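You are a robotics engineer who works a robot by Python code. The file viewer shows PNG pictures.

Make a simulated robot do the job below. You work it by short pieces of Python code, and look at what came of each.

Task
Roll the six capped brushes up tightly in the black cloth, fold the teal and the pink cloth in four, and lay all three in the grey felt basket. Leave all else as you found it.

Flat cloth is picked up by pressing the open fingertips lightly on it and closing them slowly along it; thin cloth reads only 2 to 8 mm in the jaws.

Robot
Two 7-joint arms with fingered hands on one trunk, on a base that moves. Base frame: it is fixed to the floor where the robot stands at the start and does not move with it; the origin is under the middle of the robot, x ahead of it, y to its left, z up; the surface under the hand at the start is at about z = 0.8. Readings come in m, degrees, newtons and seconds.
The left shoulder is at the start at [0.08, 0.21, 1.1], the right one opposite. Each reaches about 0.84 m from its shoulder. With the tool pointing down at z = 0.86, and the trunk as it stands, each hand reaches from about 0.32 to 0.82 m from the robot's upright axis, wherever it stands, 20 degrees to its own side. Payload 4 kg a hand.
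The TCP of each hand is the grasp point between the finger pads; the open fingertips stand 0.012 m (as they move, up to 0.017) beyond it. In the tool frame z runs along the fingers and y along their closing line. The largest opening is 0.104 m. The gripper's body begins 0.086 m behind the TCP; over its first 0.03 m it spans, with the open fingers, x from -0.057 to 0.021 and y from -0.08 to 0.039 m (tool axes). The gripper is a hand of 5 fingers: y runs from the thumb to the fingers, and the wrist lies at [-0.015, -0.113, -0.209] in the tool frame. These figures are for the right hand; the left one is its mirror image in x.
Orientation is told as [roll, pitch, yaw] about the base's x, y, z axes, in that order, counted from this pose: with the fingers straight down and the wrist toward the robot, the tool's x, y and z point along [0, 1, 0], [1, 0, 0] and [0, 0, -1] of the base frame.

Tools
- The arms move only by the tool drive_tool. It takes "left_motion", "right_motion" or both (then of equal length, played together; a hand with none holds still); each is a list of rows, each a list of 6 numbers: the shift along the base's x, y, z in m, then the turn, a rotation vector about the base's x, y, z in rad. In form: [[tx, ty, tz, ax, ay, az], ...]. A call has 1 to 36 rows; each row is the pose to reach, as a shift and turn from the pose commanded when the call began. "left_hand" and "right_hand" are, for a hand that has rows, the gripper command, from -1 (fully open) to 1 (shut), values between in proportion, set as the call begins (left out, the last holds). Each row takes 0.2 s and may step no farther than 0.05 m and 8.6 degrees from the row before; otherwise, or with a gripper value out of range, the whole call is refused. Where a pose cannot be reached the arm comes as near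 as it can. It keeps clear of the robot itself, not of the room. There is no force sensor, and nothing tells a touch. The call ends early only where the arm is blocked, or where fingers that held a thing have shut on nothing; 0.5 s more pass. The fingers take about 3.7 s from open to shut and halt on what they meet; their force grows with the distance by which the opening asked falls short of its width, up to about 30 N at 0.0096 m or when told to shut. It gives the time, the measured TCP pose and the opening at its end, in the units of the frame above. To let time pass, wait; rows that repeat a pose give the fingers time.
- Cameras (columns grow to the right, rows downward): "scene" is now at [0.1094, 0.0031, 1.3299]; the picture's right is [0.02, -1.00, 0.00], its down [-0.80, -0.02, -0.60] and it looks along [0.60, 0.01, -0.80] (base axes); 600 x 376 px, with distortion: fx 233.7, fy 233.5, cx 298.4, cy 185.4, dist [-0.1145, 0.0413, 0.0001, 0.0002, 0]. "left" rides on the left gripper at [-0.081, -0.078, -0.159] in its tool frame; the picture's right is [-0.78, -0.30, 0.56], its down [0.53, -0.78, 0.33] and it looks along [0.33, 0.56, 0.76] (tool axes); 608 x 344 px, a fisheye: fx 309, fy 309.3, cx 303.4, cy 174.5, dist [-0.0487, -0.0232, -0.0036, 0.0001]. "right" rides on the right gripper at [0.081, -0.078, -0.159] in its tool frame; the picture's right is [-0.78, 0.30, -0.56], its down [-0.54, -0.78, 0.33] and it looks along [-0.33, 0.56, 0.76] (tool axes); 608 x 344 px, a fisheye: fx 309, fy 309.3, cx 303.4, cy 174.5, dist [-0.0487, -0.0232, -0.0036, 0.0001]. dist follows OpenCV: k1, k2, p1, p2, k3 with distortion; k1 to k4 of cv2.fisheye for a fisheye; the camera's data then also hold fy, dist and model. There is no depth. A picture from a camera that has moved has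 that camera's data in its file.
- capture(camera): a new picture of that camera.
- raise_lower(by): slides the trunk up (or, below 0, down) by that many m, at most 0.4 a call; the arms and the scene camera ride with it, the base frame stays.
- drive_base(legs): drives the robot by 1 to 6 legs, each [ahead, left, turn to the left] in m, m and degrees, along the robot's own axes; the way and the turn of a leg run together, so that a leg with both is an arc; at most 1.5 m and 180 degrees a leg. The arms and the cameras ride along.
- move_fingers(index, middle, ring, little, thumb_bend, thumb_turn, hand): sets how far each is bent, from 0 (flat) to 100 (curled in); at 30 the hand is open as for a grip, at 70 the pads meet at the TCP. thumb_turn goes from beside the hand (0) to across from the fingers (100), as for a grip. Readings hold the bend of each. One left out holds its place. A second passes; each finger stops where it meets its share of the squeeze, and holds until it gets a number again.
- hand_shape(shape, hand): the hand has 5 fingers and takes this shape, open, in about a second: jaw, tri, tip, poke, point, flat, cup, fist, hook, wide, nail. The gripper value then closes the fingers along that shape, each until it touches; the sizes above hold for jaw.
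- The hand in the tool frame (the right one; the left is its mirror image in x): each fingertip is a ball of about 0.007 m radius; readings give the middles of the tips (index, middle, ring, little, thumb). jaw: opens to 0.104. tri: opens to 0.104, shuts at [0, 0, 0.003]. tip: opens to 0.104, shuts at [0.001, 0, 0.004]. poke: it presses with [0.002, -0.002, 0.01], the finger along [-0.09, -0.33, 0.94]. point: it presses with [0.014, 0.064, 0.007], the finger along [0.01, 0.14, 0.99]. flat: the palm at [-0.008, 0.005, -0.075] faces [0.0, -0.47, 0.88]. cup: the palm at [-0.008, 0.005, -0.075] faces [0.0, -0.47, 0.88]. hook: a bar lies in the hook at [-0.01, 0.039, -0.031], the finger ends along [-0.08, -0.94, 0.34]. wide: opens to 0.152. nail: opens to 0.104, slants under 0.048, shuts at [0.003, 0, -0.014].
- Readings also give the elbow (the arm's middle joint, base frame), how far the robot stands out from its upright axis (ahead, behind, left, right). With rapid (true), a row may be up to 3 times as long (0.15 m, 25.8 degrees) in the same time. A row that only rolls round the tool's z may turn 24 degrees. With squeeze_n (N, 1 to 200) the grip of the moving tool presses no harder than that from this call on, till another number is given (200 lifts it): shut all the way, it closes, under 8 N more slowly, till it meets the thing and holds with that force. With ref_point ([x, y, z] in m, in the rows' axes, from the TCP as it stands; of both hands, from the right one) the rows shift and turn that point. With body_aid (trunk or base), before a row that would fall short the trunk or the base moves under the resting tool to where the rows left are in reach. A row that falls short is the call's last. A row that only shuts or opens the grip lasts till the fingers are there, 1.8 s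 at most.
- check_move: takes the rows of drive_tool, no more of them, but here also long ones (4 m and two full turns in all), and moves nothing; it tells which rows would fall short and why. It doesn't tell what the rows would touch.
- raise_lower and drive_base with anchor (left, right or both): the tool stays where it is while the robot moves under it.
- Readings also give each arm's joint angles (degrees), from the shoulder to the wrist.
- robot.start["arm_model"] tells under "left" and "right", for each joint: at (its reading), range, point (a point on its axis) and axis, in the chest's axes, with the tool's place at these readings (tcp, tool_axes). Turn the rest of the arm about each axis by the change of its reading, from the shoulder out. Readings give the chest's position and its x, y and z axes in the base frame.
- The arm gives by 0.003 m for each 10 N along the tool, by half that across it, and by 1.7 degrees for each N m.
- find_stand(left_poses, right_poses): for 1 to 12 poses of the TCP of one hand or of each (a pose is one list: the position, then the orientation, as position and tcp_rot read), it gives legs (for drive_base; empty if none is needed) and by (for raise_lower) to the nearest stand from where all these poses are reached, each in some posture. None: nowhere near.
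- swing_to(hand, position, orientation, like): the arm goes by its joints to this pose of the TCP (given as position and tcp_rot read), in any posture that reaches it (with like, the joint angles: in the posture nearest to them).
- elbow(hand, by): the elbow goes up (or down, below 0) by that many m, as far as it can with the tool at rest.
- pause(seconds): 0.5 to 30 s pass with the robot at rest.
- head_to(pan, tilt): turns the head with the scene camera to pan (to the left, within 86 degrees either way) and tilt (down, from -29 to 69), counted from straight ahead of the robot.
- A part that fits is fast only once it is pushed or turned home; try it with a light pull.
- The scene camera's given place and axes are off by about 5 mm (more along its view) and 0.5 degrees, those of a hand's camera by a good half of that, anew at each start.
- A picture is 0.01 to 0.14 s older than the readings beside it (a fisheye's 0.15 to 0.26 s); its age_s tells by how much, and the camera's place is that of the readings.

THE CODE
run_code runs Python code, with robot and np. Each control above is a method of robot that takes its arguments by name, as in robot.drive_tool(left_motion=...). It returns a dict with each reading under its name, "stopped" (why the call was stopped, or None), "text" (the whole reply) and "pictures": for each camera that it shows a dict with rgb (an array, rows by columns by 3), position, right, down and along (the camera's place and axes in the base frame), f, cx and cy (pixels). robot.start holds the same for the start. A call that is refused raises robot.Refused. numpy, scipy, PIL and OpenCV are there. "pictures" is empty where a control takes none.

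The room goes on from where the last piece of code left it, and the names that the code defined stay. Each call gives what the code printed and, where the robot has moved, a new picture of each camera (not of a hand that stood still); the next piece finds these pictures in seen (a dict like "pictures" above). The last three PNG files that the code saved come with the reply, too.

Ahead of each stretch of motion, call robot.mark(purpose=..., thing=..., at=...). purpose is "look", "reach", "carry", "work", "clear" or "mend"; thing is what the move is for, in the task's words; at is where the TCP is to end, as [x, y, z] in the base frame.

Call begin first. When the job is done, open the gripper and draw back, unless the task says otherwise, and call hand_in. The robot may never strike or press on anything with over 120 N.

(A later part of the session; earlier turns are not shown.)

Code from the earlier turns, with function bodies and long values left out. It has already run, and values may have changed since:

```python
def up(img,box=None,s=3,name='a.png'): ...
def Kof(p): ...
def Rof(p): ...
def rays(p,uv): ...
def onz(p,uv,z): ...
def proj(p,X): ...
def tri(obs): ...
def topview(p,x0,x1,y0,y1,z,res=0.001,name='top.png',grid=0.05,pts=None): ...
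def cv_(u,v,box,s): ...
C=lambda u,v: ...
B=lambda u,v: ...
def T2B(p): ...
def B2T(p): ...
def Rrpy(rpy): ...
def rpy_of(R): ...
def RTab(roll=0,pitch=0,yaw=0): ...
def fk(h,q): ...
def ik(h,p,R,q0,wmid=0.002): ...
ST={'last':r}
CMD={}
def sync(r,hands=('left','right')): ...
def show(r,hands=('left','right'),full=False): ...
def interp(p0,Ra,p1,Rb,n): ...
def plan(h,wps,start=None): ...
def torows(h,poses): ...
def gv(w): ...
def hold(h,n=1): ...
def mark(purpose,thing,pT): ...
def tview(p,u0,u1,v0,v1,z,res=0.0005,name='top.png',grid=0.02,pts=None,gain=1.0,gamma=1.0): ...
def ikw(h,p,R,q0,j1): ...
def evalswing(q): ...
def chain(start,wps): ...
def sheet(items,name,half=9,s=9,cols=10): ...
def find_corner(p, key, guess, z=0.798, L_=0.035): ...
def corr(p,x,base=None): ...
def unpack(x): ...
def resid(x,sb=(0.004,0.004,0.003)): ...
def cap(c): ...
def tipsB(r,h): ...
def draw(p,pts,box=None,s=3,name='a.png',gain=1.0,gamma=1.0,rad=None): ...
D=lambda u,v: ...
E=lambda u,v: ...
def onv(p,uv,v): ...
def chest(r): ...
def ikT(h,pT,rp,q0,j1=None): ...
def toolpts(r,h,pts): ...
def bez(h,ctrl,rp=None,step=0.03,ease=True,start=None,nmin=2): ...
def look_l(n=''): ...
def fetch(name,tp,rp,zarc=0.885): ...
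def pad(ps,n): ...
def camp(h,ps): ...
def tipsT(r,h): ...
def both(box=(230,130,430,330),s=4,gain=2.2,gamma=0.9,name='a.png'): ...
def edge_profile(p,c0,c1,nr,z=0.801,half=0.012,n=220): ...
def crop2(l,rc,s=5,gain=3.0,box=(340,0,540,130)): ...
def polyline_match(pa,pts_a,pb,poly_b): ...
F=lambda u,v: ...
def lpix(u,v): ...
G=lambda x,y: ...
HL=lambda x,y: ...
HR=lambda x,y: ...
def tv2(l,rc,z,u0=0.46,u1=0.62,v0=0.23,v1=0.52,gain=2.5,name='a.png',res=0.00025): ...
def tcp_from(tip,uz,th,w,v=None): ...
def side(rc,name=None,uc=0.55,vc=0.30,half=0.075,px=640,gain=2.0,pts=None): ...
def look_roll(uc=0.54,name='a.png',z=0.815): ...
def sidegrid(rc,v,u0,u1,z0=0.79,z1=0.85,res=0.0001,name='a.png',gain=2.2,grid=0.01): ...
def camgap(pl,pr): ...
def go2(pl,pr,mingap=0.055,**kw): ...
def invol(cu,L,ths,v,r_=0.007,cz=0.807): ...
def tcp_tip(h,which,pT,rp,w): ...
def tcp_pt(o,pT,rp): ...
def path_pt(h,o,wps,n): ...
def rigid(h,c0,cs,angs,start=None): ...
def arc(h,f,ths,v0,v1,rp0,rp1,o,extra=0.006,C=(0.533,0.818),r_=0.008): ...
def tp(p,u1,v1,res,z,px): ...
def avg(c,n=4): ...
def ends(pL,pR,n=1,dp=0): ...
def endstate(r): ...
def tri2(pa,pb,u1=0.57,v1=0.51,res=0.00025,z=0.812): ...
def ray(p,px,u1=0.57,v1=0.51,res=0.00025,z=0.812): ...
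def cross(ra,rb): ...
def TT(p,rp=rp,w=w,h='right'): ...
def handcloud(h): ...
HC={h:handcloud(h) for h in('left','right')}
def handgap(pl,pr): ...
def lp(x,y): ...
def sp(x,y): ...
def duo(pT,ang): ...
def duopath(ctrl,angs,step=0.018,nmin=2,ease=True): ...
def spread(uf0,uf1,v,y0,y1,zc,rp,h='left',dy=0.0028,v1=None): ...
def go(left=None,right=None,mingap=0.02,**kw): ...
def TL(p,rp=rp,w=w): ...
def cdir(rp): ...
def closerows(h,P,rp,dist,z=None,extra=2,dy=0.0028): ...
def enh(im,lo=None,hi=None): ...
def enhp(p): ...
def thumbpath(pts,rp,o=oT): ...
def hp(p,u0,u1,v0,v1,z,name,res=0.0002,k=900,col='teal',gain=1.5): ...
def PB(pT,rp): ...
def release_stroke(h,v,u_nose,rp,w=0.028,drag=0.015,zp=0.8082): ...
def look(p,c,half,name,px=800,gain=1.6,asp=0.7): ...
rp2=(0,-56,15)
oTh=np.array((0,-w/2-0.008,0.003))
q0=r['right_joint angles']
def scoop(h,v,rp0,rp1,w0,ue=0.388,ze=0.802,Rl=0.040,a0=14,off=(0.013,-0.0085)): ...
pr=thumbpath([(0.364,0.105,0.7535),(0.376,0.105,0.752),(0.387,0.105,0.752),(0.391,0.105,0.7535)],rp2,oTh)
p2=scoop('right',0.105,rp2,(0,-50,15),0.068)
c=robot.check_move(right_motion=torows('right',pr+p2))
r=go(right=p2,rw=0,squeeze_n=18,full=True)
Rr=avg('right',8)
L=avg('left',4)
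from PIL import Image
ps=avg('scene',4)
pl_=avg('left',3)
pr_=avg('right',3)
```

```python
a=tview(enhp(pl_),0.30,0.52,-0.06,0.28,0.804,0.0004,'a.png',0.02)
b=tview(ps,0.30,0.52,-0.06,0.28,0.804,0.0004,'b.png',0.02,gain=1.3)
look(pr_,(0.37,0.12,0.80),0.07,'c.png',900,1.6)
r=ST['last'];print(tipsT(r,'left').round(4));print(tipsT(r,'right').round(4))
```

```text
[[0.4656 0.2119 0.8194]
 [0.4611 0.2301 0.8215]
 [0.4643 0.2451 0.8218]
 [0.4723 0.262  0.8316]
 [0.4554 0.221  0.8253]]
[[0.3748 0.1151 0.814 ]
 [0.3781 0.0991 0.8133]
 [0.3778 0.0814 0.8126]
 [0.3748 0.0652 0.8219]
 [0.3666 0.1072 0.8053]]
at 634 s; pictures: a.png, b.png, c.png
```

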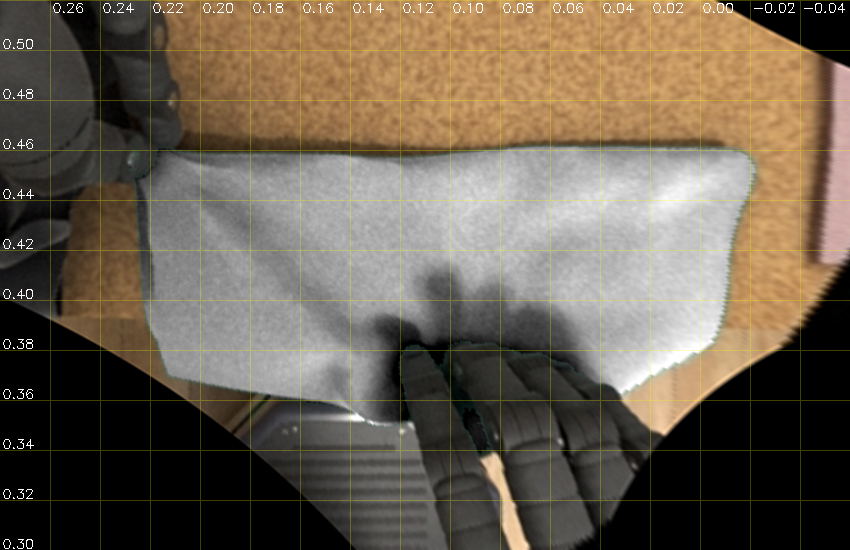

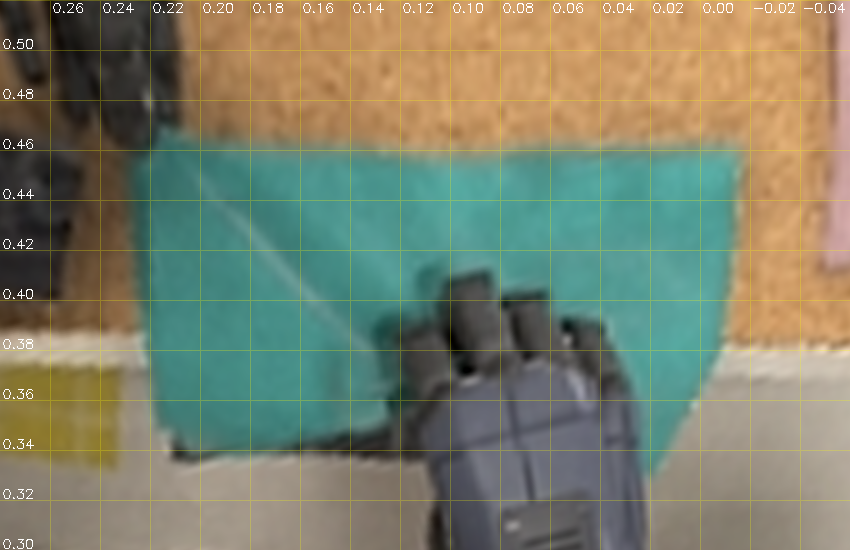

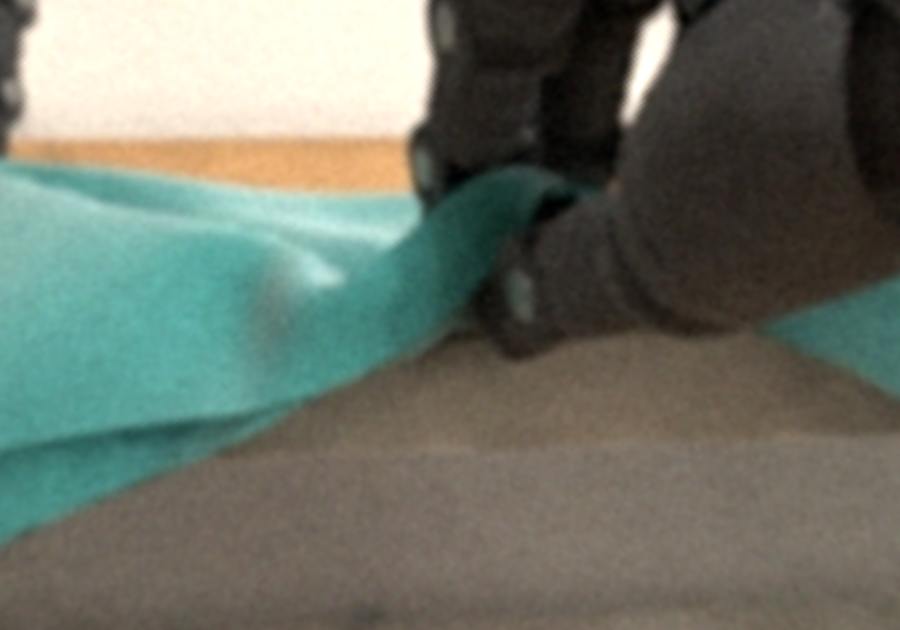

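```python
print(HC['left'].shape, HC['left'].min(0),HC['left'].max(0))
for rp in [(-5,-1.7,-15),(-9,-1.7,-15),(-9,-1.7,-30),(-9,-1.7,-45),(-9,5,-15),(-9,5,-30),(-15,-1.7,-30),(-9,10,-20)]:
    P=tcp_tip('left','t',(0.432,0.105,0.8085),rp,0.027)
    pl=[(T2B(P),RTab(*rp))]
    print(rp,np.round(P,3),handgap(pl,[CMD['right']]).round(3),round(camgap(pl,[CMD['right']]),3))
```

```text
(1802, 3) [-0.1064 -0.1596 -0.2559] [0.0619 0.07   0.0077]
(-5, -1.7, -15) [0.453 0.1   0.812] [0.018] 0.236
(-9, -1.7, -15) [0.453 0.1   0.812] [0.02] 0.237
(-9, -1.7, -30) [0.451 0.095 0.812] [0.026] 0.226
(-9, -1.7, -45) [0.447 0.09  0.812] [0.03] 0.221
(-9, 5, -15) [0.453 0.1   0.81 ] [0.025] 0.257
(-9, 5, -30) [0.451 0.095 0.81 ] [0.028] 0.246
(-15, -1.7, -30) [0.451 0.095 0.812] [0.028] 0.233
(-9, 10, -20) [0.453 0.098 0.808] [0.028] 0.267
at 634 s; pictures: none, as the robot has not moved
```

```python
def wcmd(w): return 1-2*w/0.104
import inspect
rpL=(-5,-1.7,-22);wL=0.030
PL=np.array(tcp_tip('left','t',(0.433,0.102,0.8065),rpL,wL));print(PL)
p0=B2T(CMD['left'][0])
rel=plan('left',[((p0[0]+0.003,p0[1],0.820),(-5,14,-6),0.01),((p0[0]+0.006,p0[1],0.819),(-5,12,-6),0.01),((p0[0]+0.009,p0[1],0.820),(-5,11,-6),0.01),((p0[0]+0.011,p0[1],0.822),(-5,10,-6),0.01)])
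mv=bez('left',[(0.48,0.218,0.85),(PL[0]+0.012,PL[1]+0.01,0.85),(PL[0]+0.002,PL[1],0.826)],rpL,0.028,start=rel[-1])
print(handgap(rel+mv,[CMD['right']]).round(3))
print(robot.check_move(left_motion=torows('left',rel+mv))['text'][:300])
```

```text
[0.4543 0.0937 0.8102]
[0.099 0.101 0.102 0.103 0.1   0.088 0.072 0.058 0.046 0.035 0.027]
every row is in reach
left fingertips at the last pose, as now bent (base frame): [[0.465, 0.029, 0.823], [0.467, 0.048, 0.823], [0.476, 0.061, 0.824], [0.487, 0.074, 0.834], [0.458, 0.042, 0.825]]
at 634 s; pictures: scene
```

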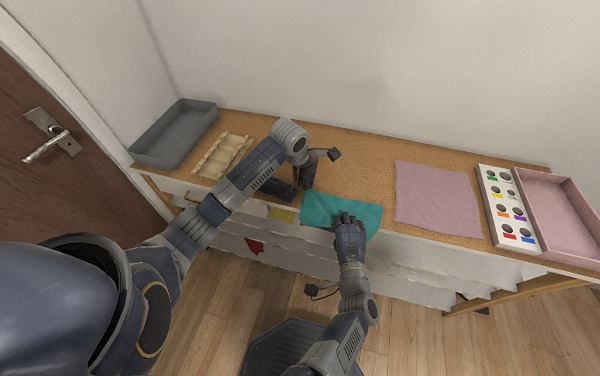

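```python
mark('reach','teal cloth',PL)
r=go(left=rel+mv,lw=wL)
pl_=avg('left',3);ps=avg('scene',3)
tview(enhp(pl_),0.30,0.52,-0.06,0.28,0.804,0.0004,'a.png',0.02)
tview(ps,0.30,0.52,-0.06,0.28,0.804,0.0004,'b.png',0.02,gain=1.3)
print(tipsT(r,'left').round(4))
```

```text
t 636.4 stopped: None
  left T [0.4556 0.0933 0.8259] rpy [ -5.2  -1.6 -22.1] w 0.0308 err mm [-0.8 -0.3 -0.1] q [15.4, 40.3, -58.7, 87.1, 22.9, -70.3, 27.3] elb [0.17 0.38 0.93]
[[0.473  0.079  0.8233]
 [0.4799 0.095  0.8215]
 [0.4869 0.1095 0.8248]
 [0.4954 0.1252 0.8347]
 [0.4346 0.1017 0.8225]]
at 636 s; pictures: scene, left, a.png, b.png
```

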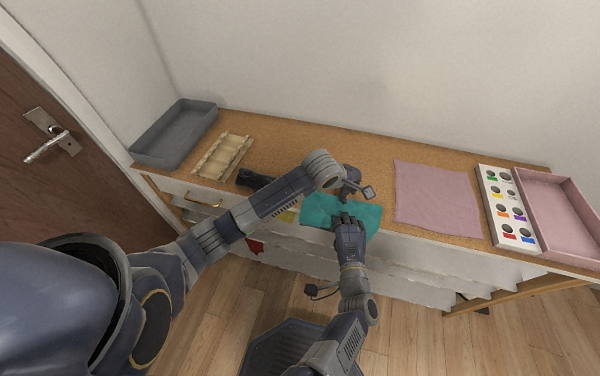

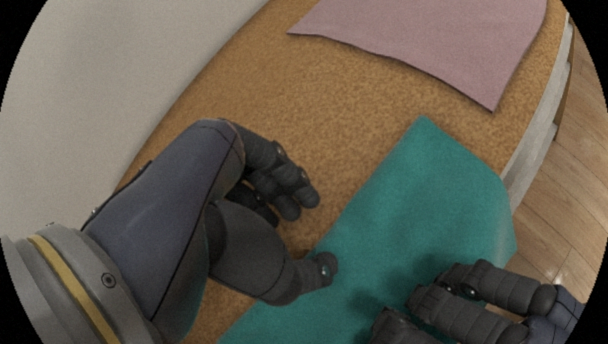

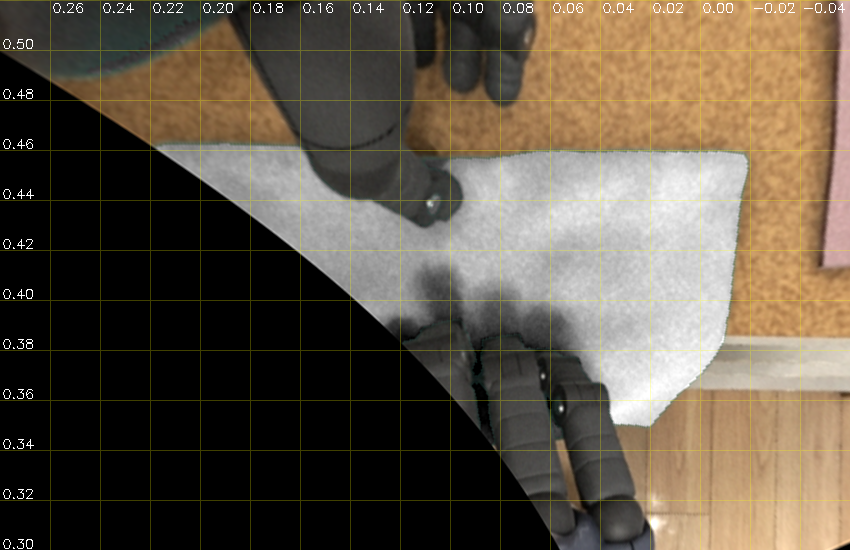

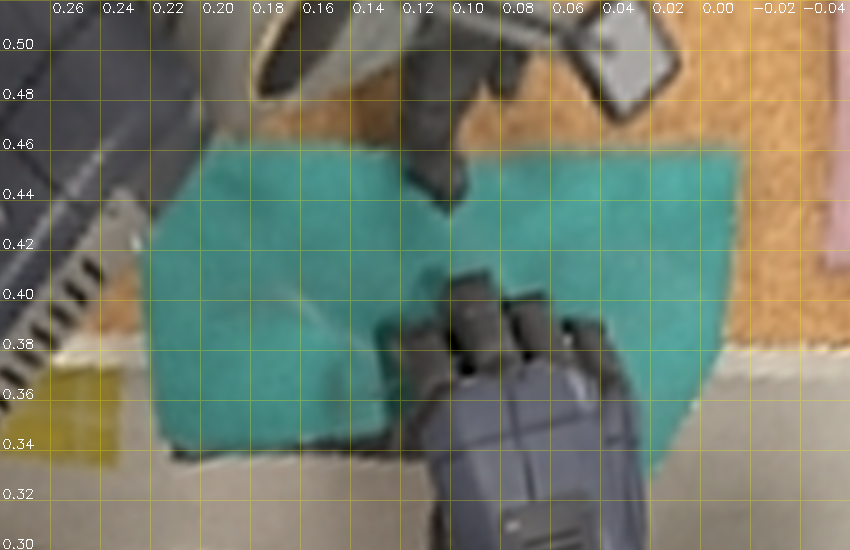

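```python
PL=np.array(tcp_tip('left','t',(0.4315,0.104,0.8065),rpL,wL));PL[2]=0.810
dn=plan('left',[((PL[0],PL[1],0.816),rpL,0.011),(PL,rpL,0.004)])
cl=closerows('left',PL,rpL,-0.013,extra=2)
print(handgap(dn+cl,[CMD['right']]).round(3))
r=go(left=dn,mingap=0.008)
r=go(left=cl,lw=0,squeeze_n=18,mingap=0.008)
pl_=avg('left',3);pr_=avg('right',3)
look(pl_,(0.44,0.10,0.81),0.06,'a.png',900,1.6)
look(pr_,(0.42,0.11,0.81),0.09,'c.png',900,1.6)
print(tipsT(r,'left').round(4))
```

```text
[0.021 0.021 0.019 0.018 0.015 0.013 0.012 0.011 0.011 0.011]
t 637.6 stopped: None
  left T [0.4527 0.0962 0.8121] rpy [ -5.2  -1.6 -22. ] w 0.0311 err mm [-0.1  0.5  2.1] q [16.4, 38.2, -59.4, 86.7, 21.7, -68.5, 26.5] elb [0.16 0.38 0.92]
t 639.5 stopped: None
  left T [0.44   0.1    0.8127] rpy [ -5.3  -1.7 -22.1] w 0.0 err mm [-0.8 -0.6  2.7] q [18.3, 36.0, -60.2, 89.9, 20.5, -69.5, 26.3] elb [0.15 0.39 0.91]
[[0.4403 0.0924 0.81  ]
 [0.4507 0.1068 0.8073]
 [0.4503 0.1249 0.8102]
 [0.4572 0.1402 0.8206]
 [0.4333 0.102  0.8089]]
at 640 s; pictures: scene, left, a.png, c.png
```

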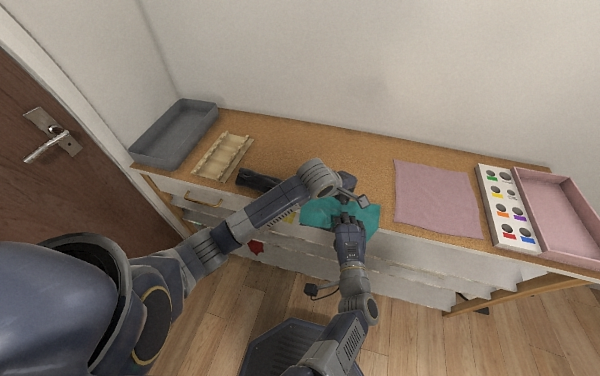

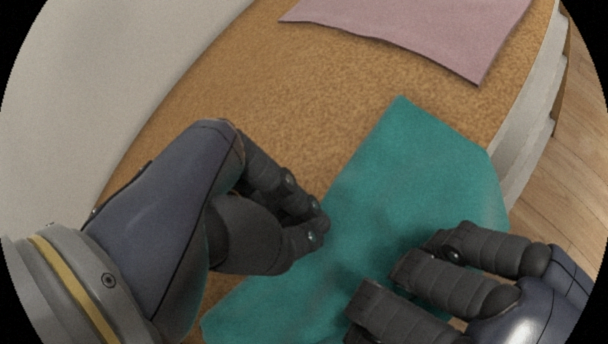

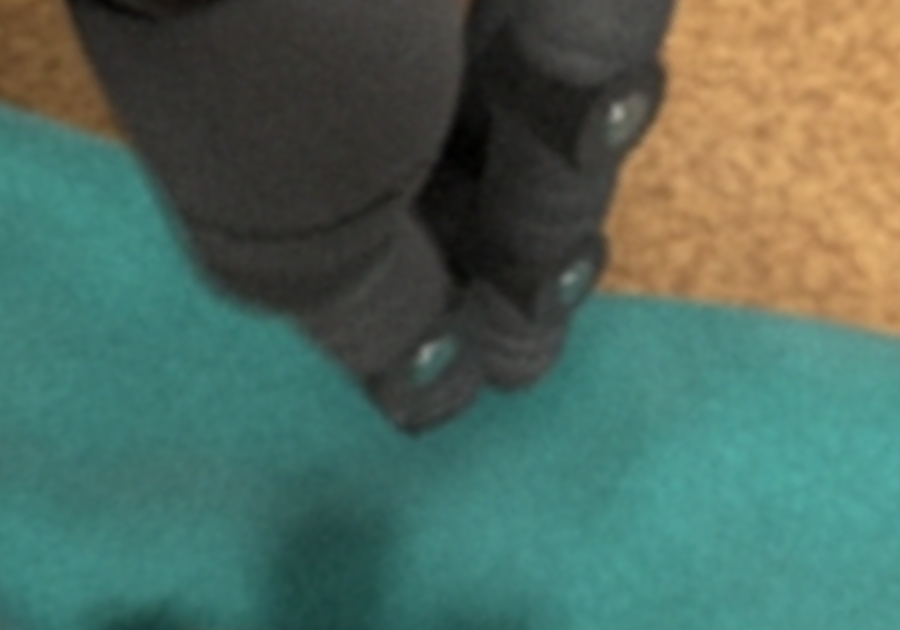

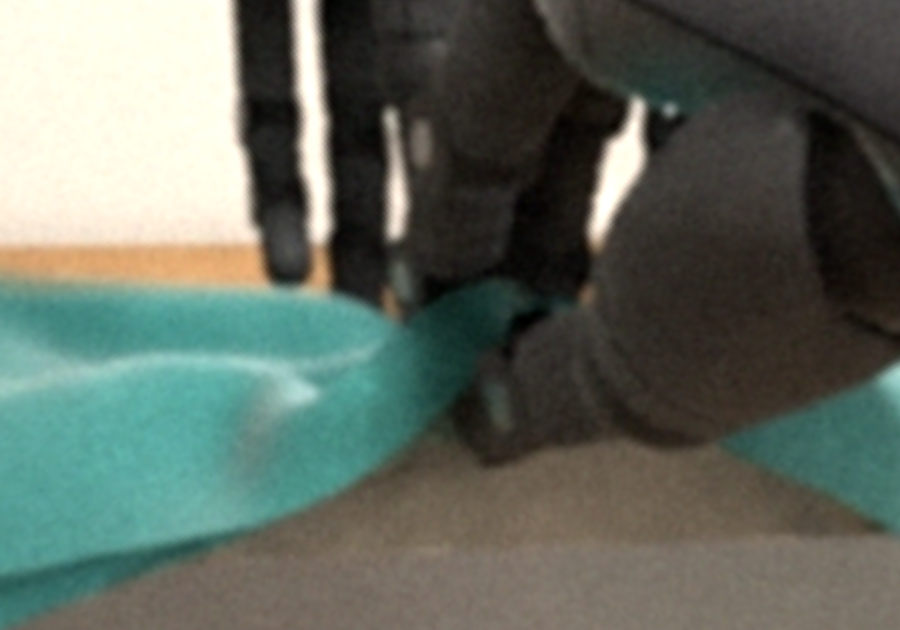

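```python
mark('work','teal cloth',(0.46,0.10,0.93))
p0=B2T(CMD['left'][0]);p1=B2T(CMD['right'][0])
L=plan('left',[((p0[0]+0.002,p0[1],0.820),(-5,0,-22),0.011),((p0[0]+0.006,p0[1],0.836),(-5,4,-22),0.016)])
R_=plan('right',[((p1[0],p1[1],0.808),(0,-50,15),0.011),((p1[0]+0.002,p1[1],0.820),(0,-50,15),0.016)])
print(handgap(L,R_))
r=go2(L,R_,mingap=0.055) if handgap(L,R_).min()>0.02 else go(left=L,right=R_,mingap=0.008)
pl_=avg('left',3);pr_=avg('right',3)
look(pl_,(0.44,0.10,0.82),0.07,'a.png',900,1.6)
look(pr_,(0.42,0.11,0.82),0.09,'c.png',900,1.6)
print(tipsT(r,'left').round(4))
```

```text
[0.0155 0.0169 0.0218]
t 641.3 stopped: None
  left T [0.4468 0.101  0.836 ] rpy [ -5.    3.8 -22. ] w 0.0 err mm [0.1 0.5 0. ] q [14.4, 44.0, -57.7, 86.6, 27.7, -77.3, 27.5] elb [0.19 0.38 0.94]
  right T [0.3652 0.1052 0.8201] rpy [ -0.2 -49.8  15.3] w 0.0002 err mm [-0.6 -0.5  0.1] q [75.9, -61.4, -38.4, 101.3, 77.9, -50.6, -135.3] elb [-0.08  0.16  1.03]
[[0.4467 0.0953 0.8323]
 [0.4552 0.111  0.8312]
 [0.457  0.1266 0.834 ]
 [0.4646 0.1409 0.844 ]
 [0.4468 0.1039 0.8335]]
at 642 s; pictures: scene, right, left, a.png, c.png
```

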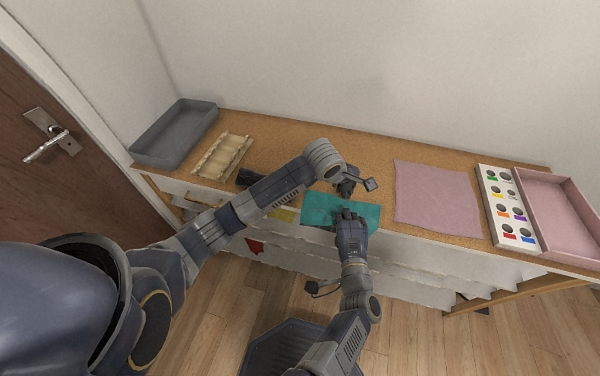

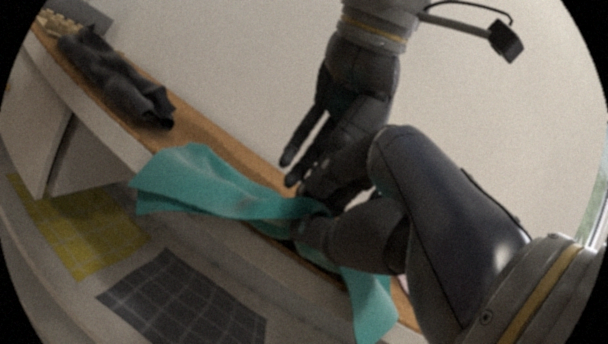

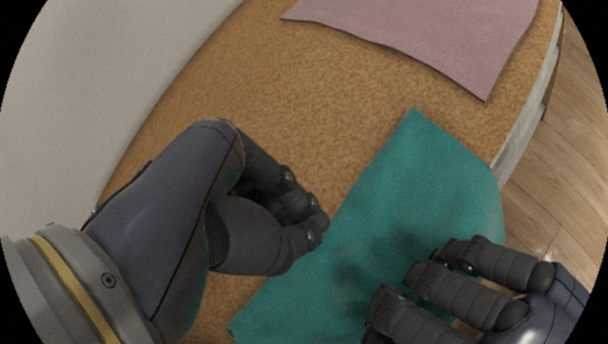

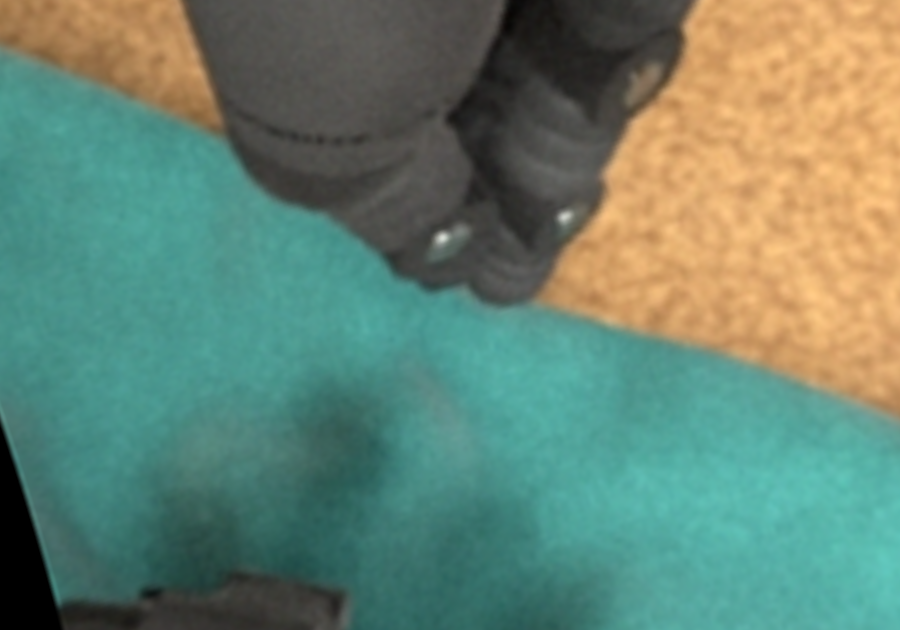

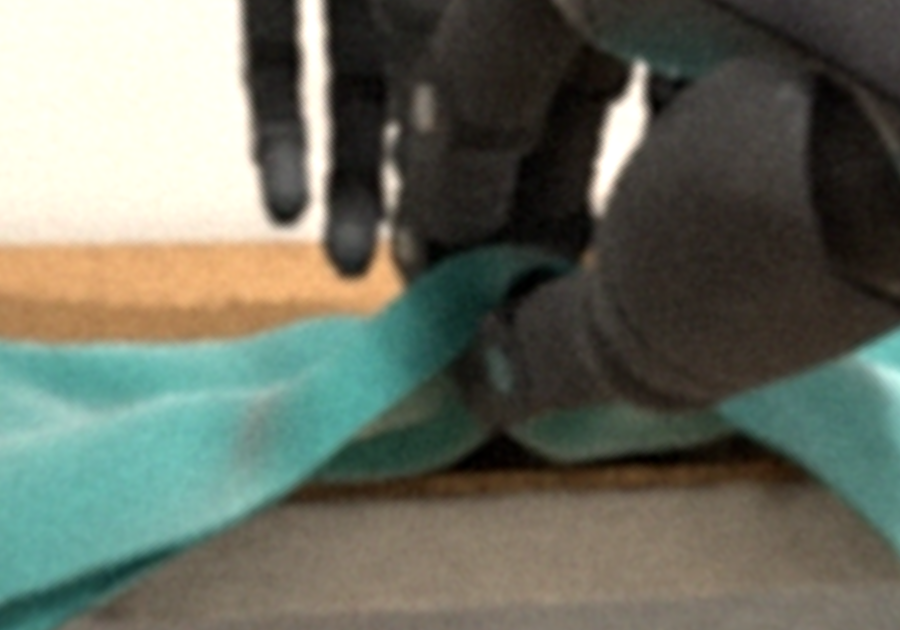

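```python
ps=avg('scene',4)
tview(enhp(pl_),0.30,0.52,-0.06,0.28,0.804,0.0004,'a.png',0.02)
tview(ps,0.30,0.52,-0.06,0.28,0.804,0.0004,'b.png',0.02,gain=1.3)
look(pr_,(0.40,0.12,0.80),0.16,'c.png',1000,1.6)
for rp in [(0,0,-90),(0,0,-75),(0,0,-60),(2,-1.7,-10)]:
    P=tcp_tip('left','m',(0.434,0.105,0.8085),rp,0.04)
    pl=[(T2B(P),RTab(*rp))]
    print(rp,np.round(P,3),handgap(pl,[CMD['right']]).round(3),round(camgap(pl,[CMD['right']]),3))
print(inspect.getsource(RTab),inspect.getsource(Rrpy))
```

```text
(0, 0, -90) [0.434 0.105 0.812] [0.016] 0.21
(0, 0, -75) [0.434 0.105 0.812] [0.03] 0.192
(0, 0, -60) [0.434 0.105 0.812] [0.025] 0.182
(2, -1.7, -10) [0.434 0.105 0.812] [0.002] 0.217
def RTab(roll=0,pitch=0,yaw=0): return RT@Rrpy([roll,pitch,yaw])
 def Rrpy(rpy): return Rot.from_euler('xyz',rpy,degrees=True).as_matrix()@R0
at 642 s; pictures: a.png, b.png, c.png
```

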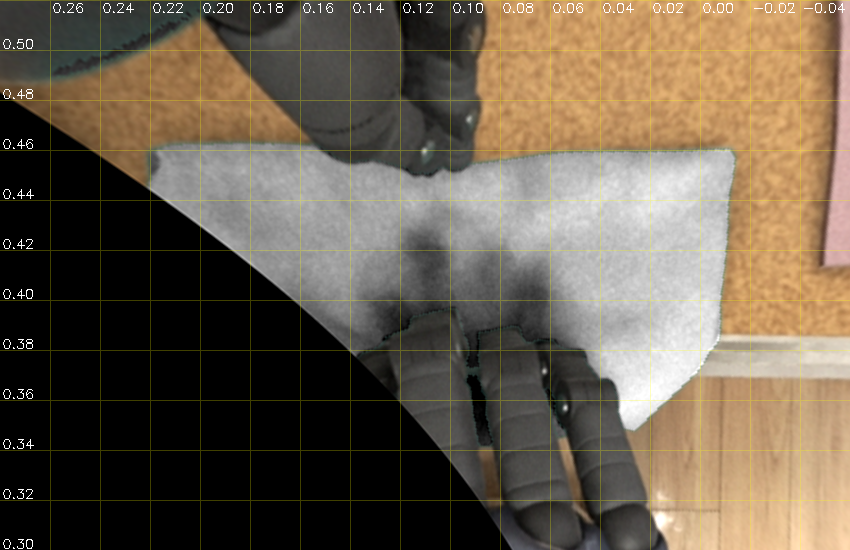

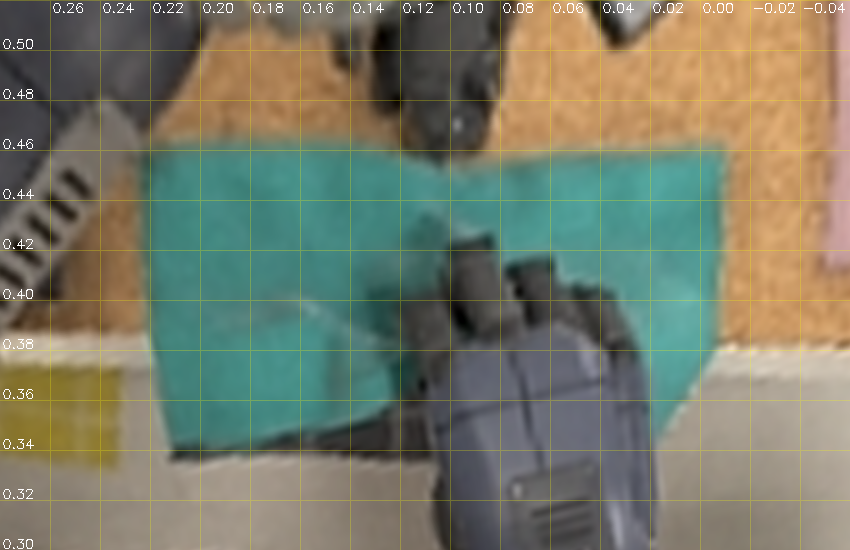

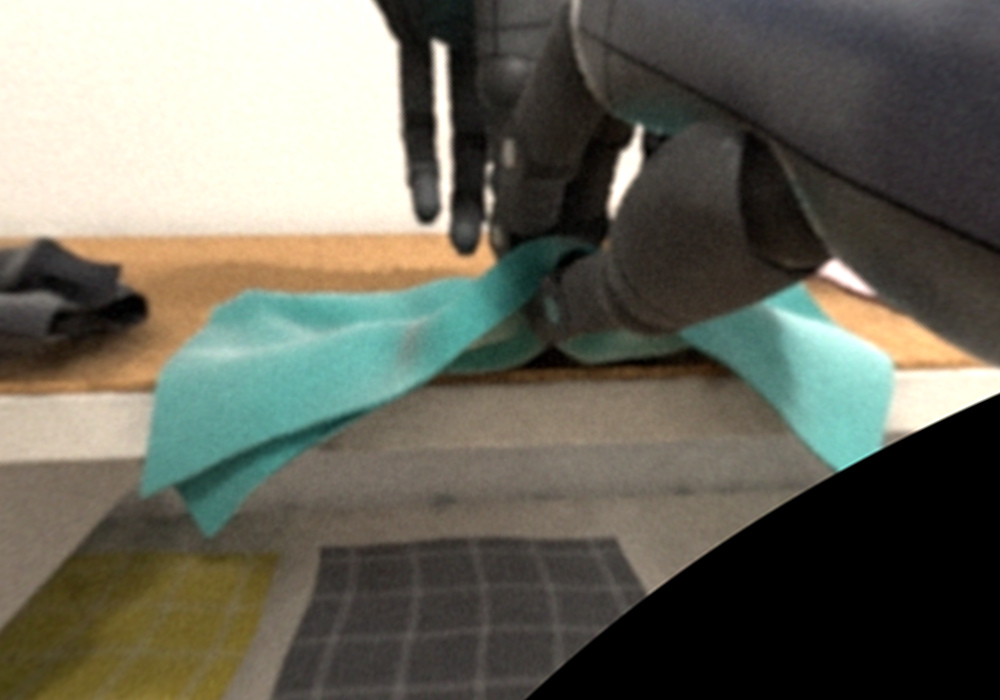

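```python
rpL=(1.5,-1.9,-78);wL=0.038
PL=np.array((0.4345,0.105,0.8105))
mv=bez('left',[(0.455,0.103,0.845),(0.442,0.105,0.842),(PL[0]+0.001,PL[1],0.830)],rpL,0.02)
print(handgap(mv,[CMD['right']]).round(3), camgap(mv,[CMD['right']]))
c=robot.check_move(left_motion=torows('left',mv))['text'];print(c[:200])
assert c.startswith('every')
mark('mend','teal cloth',PL)
r=go(left=mv,lw=wL,mingap=0.015)
pl_=avg('left',3)
tview(enhp(pl_),0.34,0.52,-0.04,0.24,0.804,0.0003,'a.png',0.02)
print(tipsT(r,'left').round(4))
```

```text
[0.024 0.028 0.031 0.032 0.033 0.034 0.035 0.029 0.026] 0.19973816318186327
every row is in reach
left fingertips at the last pose, as now bent (base frame): [[0.438, 0.046, 0.825], [0.456, 0.046, 0.828], [0.472, 0.049, 0.831], [0.488, 0.05, 0.843], [0.447, 0.054, 0.828]]
t 644.2 stopped: None
  left T [0.4354 0.1056 0.83  ] rpy [  1.6  -1.9 -78. ] w 0.038 err mm [-0.1  0.6  0. ] q [20.9, 48.6, -59.3, 76.8, 65.4, -72.0, -41.9] elb [0.2  0.41 0.96]
[[0.4354 0.0788 0.8268]
 [0.4519 0.0818 0.827 ]
 [0.4677 0.0854 0.8316]
 [0.483  0.0875 0.8439]
 [0.4299 0.1325 0.8253]]
at 644 s; pictures: scene, left, a.png
```

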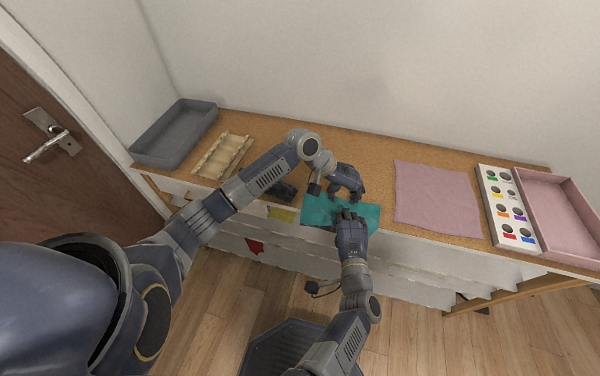

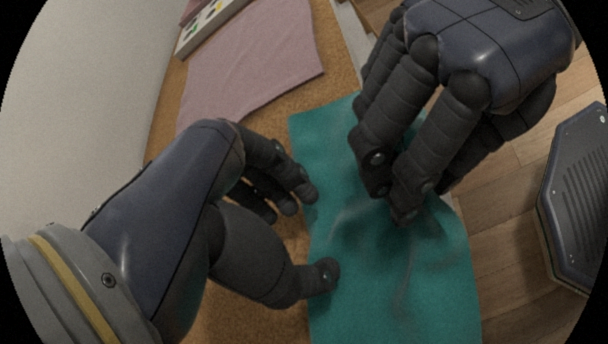

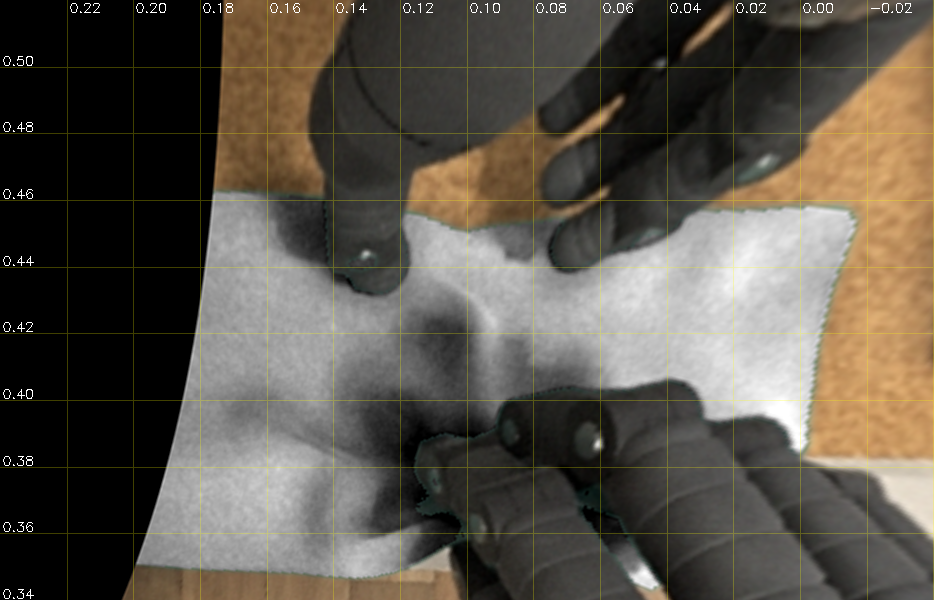

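```python
rpL=(1.5,-0.9,-78)
PL=np.array((0.4335,0.105,0.8108))
dn=plan('left',[((PL[0],PL[1],0.817),rpL,0.014),(PL,rpL,0.004)])
print(handgap(dn,[CMD['right']]).round(3))
r=go(left=dn,mingap=0.012);print(tipsT(r,'left').round(4))
r=go(left=hold('left',2),lw=0,squeeze_n=18,mingap=0.012)
pl_=avg('left',3);pr_=avg('right',3)
look(pl_,(0.43,0.10,0.81),0.06,'a.png',900,1.6)
look(pr_,(0.42,0.11,0.81),0.09,'c.png',900,1.6)
print(tipsT(r,'left').round(4))
```

```text
[0.026 0.026 0.026]
t 645.3 stopped: None
  left T [0.433  0.1053 0.8117] rpy [  1.4  -1.  -78.1] w 0.038 err mm [-0.5  0.3  0.9] q [20.5, 47.2, -60.0, 75.4, 64.2, -70.8, -43.0] elb [0.19 0.41 0.95]
[[0.433  0.0793 0.809 ]
 [0.4495 0.0815 0.8082]
 [0.4653 0.0851 0.8128]
 [0.4807 0.0869 0.825 ]
 [0.4275 0.1323 0.8074]]
t 647.8 stopped: None
  left T [0.4334 0.1054 0.8121] rpy [  1.5  -1.1 -78.1] w 0.0 err mm [-0.1  0.4  1.3] q [20.5, 47.2, -60.0, 75.4, 64.3, -70.8, -43.0] elb [0.19 0.41 0.95]
[[0.426  0.1018 0.8077]
 [0.4444 0.1037 0.8079]
 [0.4597 0.1104 0.8129]
 [0.4754 0.1123 0.8255]
 [0.4314 0.1146 0.8075]]
at 648 s; pictures: scene, left, a.png, c.png
```

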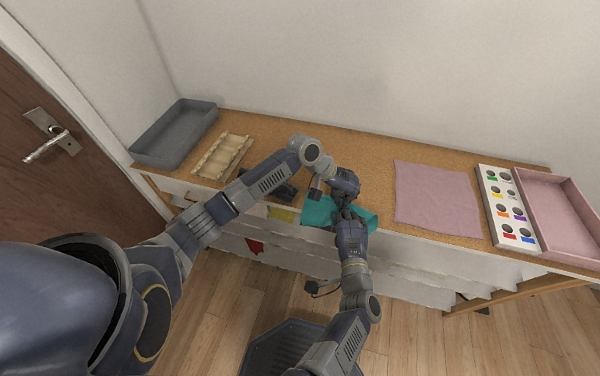

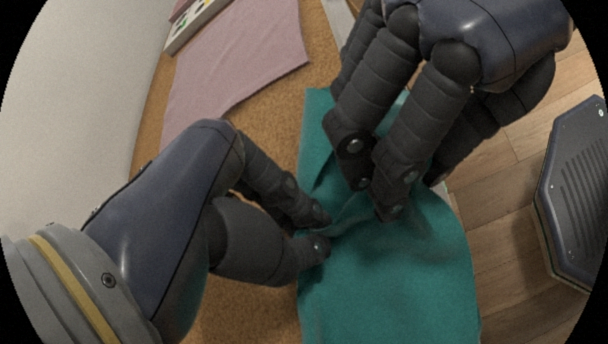

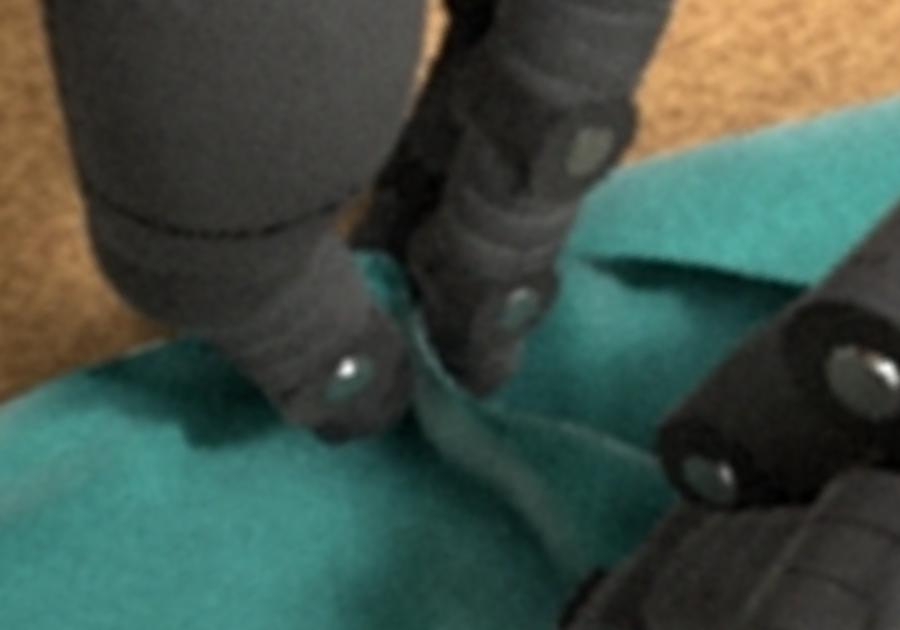

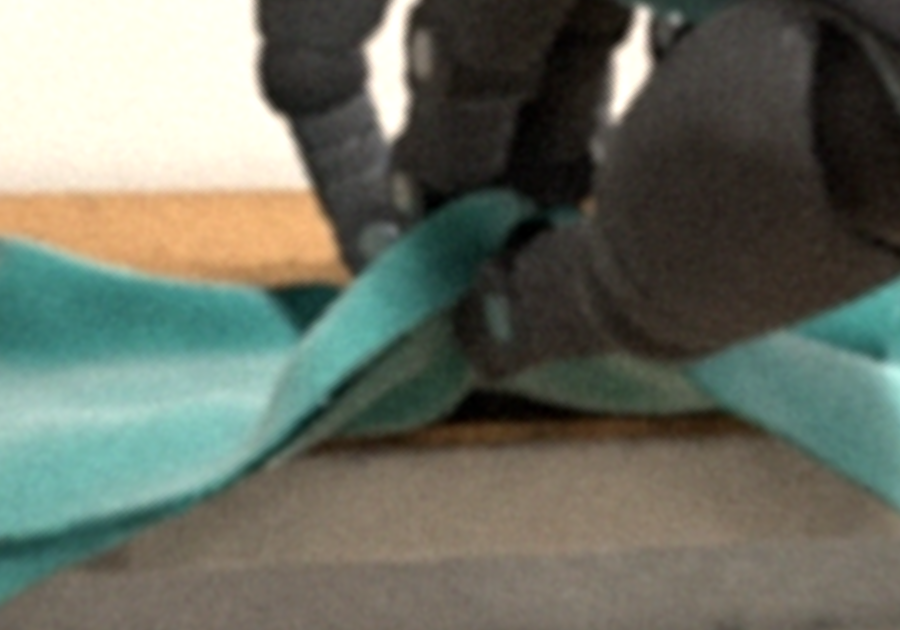

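```python
mark('work','teal cloth',(0.46,0.10,0.93))
L=plan('left',[((0.435,0.105,0.820),rpL,0.012),((0.441,0.105,0.836),rpL,0.02),((0.448,0.105,0.852),rpL,0.02)])
R_=plan('right',[((0.366,0.106,0.824),(0,-50,15),0.012),((0.368,0.106,0.838),(0,-50,15),0.02),((0.371,0.106,0.854),(0,-50,15),0.02)])
print(handgap(L,R_))
r=go2(L,R_)
pl_=avg('left',3);pr_=avg('right',3)
look(pl_,(0.42,0.10,0.83),0.09,'a.png',900,1.6)
look(pr_,(0.42,0.11,0.82),0.14,'c.png',900,1.6)
```

```text
[0.0268 0.0308 0.0346]
cam gap 0.192 3 3 every row is in reach
t 648.9 stopped: None
  left T [0.4464 0.1052 0.852 ] rpy [  1.3  -1.  -78.1] w 0.0 err mm [-1.6  0.2  0. ] q [18.6, 52.5, -57.4, 74.8, 67.0, -74.5, -40.7] elb [0.21 0.41 0.97]
  right T [0.3721 0.1064 0.8543] rpy [ -0.2 -49.8  15.2] w 0.0001 err mm [1.1 0.4 0.3] q [77.4, -66.1, -41.2, 106.8, 71.1, -50.3, -131.3] elb [-0.07  0.17  1.05]
at 649 s; pictures: scene, right, left, a.png, c.png
```

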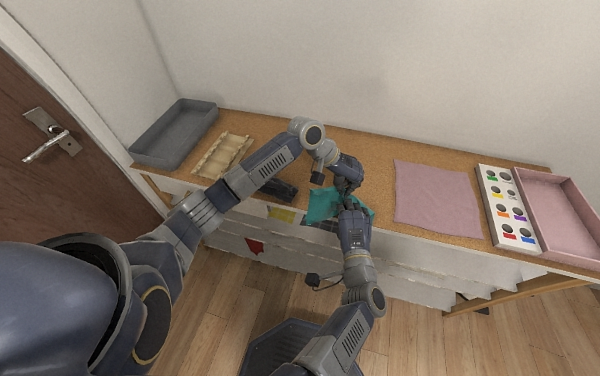

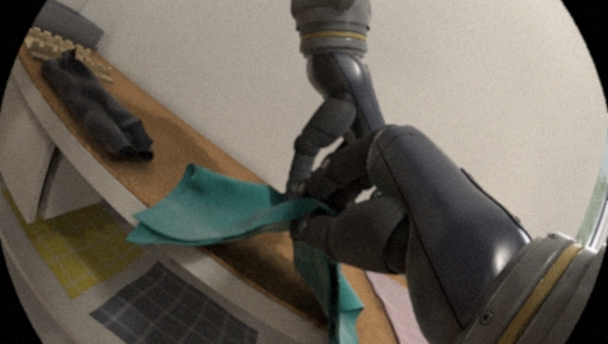

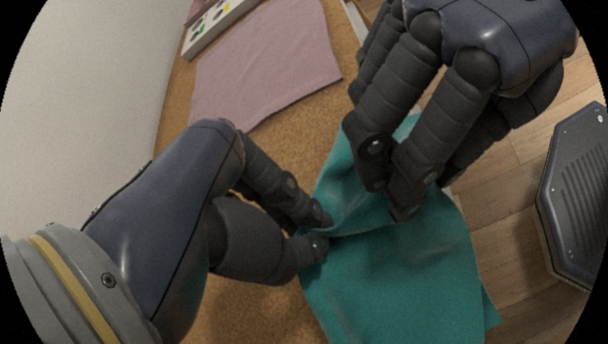

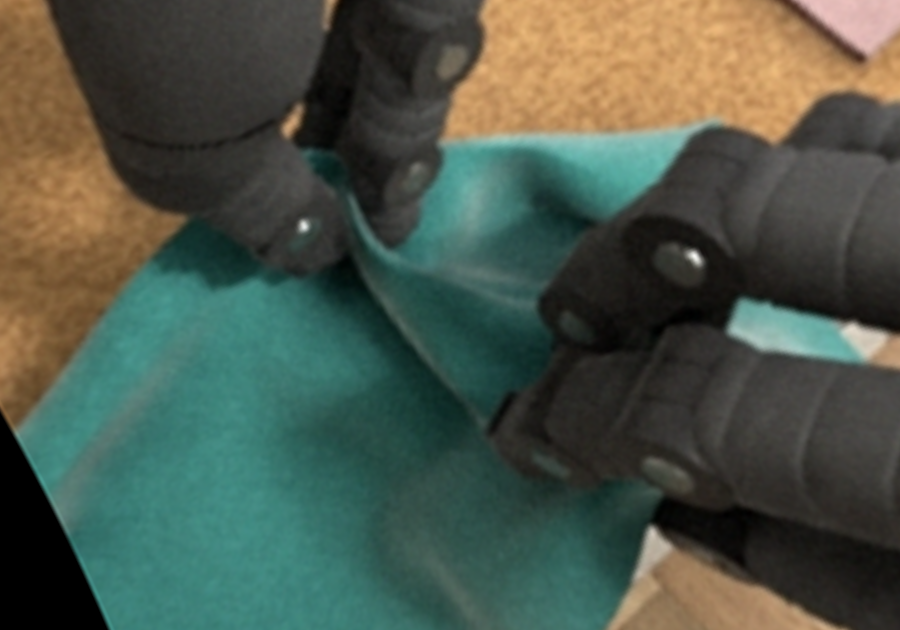

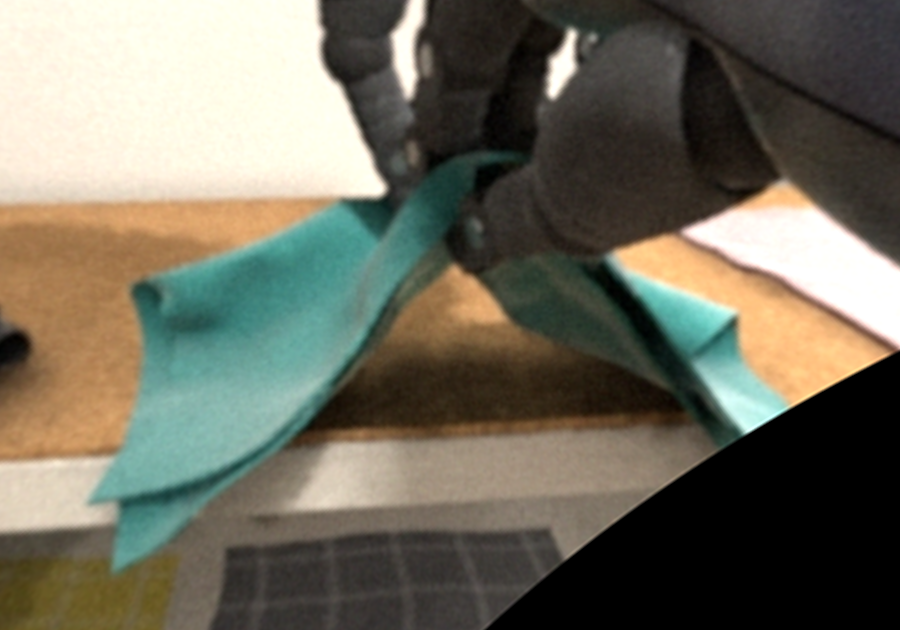

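```python
L=bez('left',[(0.450,0.105,0.90),(0.457,0.085,0.93),(0.458,0.05,0.938)],(1.5,-0.9,-82),0.025,nmin=7)
R_=bez('right',[(0.377,0.106,0.902),(0.384,0.086,0.934),(0.385,0.051,0.942)],(0,-50,10),0.025,nmin=7)
print(len(L),len(R_),handgap(L,R_).round(3),[round(float(np.linalg.norm(a[0]-b[0])),4) for a,b in zip(L,R_)])
r=go2(L,R_)
pl_=avg('left',3);pr_=avg('right',3)
look(pl_,(0.42,0.05,0.88),0.11,'a.png',900,1.6)
look(pr_,(0.42,0.05,0.88),0.12,'c.png',900,1.6)
```

```text
7 7 [0.034 0.033 0.032 0.031 0.031 0.031 0.031] [0.0762, 0.0751, 0.0741, 0.0735, 0.0732, 0.0731, 0.0731]
cam gap 0.195 7 7 right hand would fall short: row 2, 3, 4, 5, 6, 7 (row 2: the arm would meet the robot's body; short by 0.016 m and 1.0 degrees; another posture of the arm reaches the last pose; with body_aid the robot looks for a place from which the rows are in reach)
right hand would fall short: row 2, 3, 4, 5, 6, 7 (row 2: the arm would meet the robot's body; short by 0.016 m and 1.0 degrees; another posture of the arm reaches the last pose; with body_aid the robot looks for a place from which the rows are in reach)
left fingertips at the last pose, as now bent (base frame): [[0.453, -0.009, 0.934], [0.471, -0.009, 0.933], [0.488, -0.006, 0.939], [0.503, -0.008, 0.951], [0.461, 0.002, 0.935]]
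right fingertips at the last pose, as now bent (base frame): [[0.402, 0.01, 0.952], [0.401, -0.007, 0.953], [0.393, -0.024, 0.948], [0.389, -0.039, 0.959], [0.393, 0.004, 0.946]]
Traceback (most recent call last):
  File "code313", line 5, in <module>
    r=go2(L,R_)
  File "code67", line 7, in go2
    if g<mingap or not t.startswith('every'): print(c['text']);raise RuntimeError('not moved')
                                                               ^^^^^^^^^^^^^^^^^^^^^^^^^^^^^^^
RuntimeError: not moved
at 649 s; pictures: scene
```

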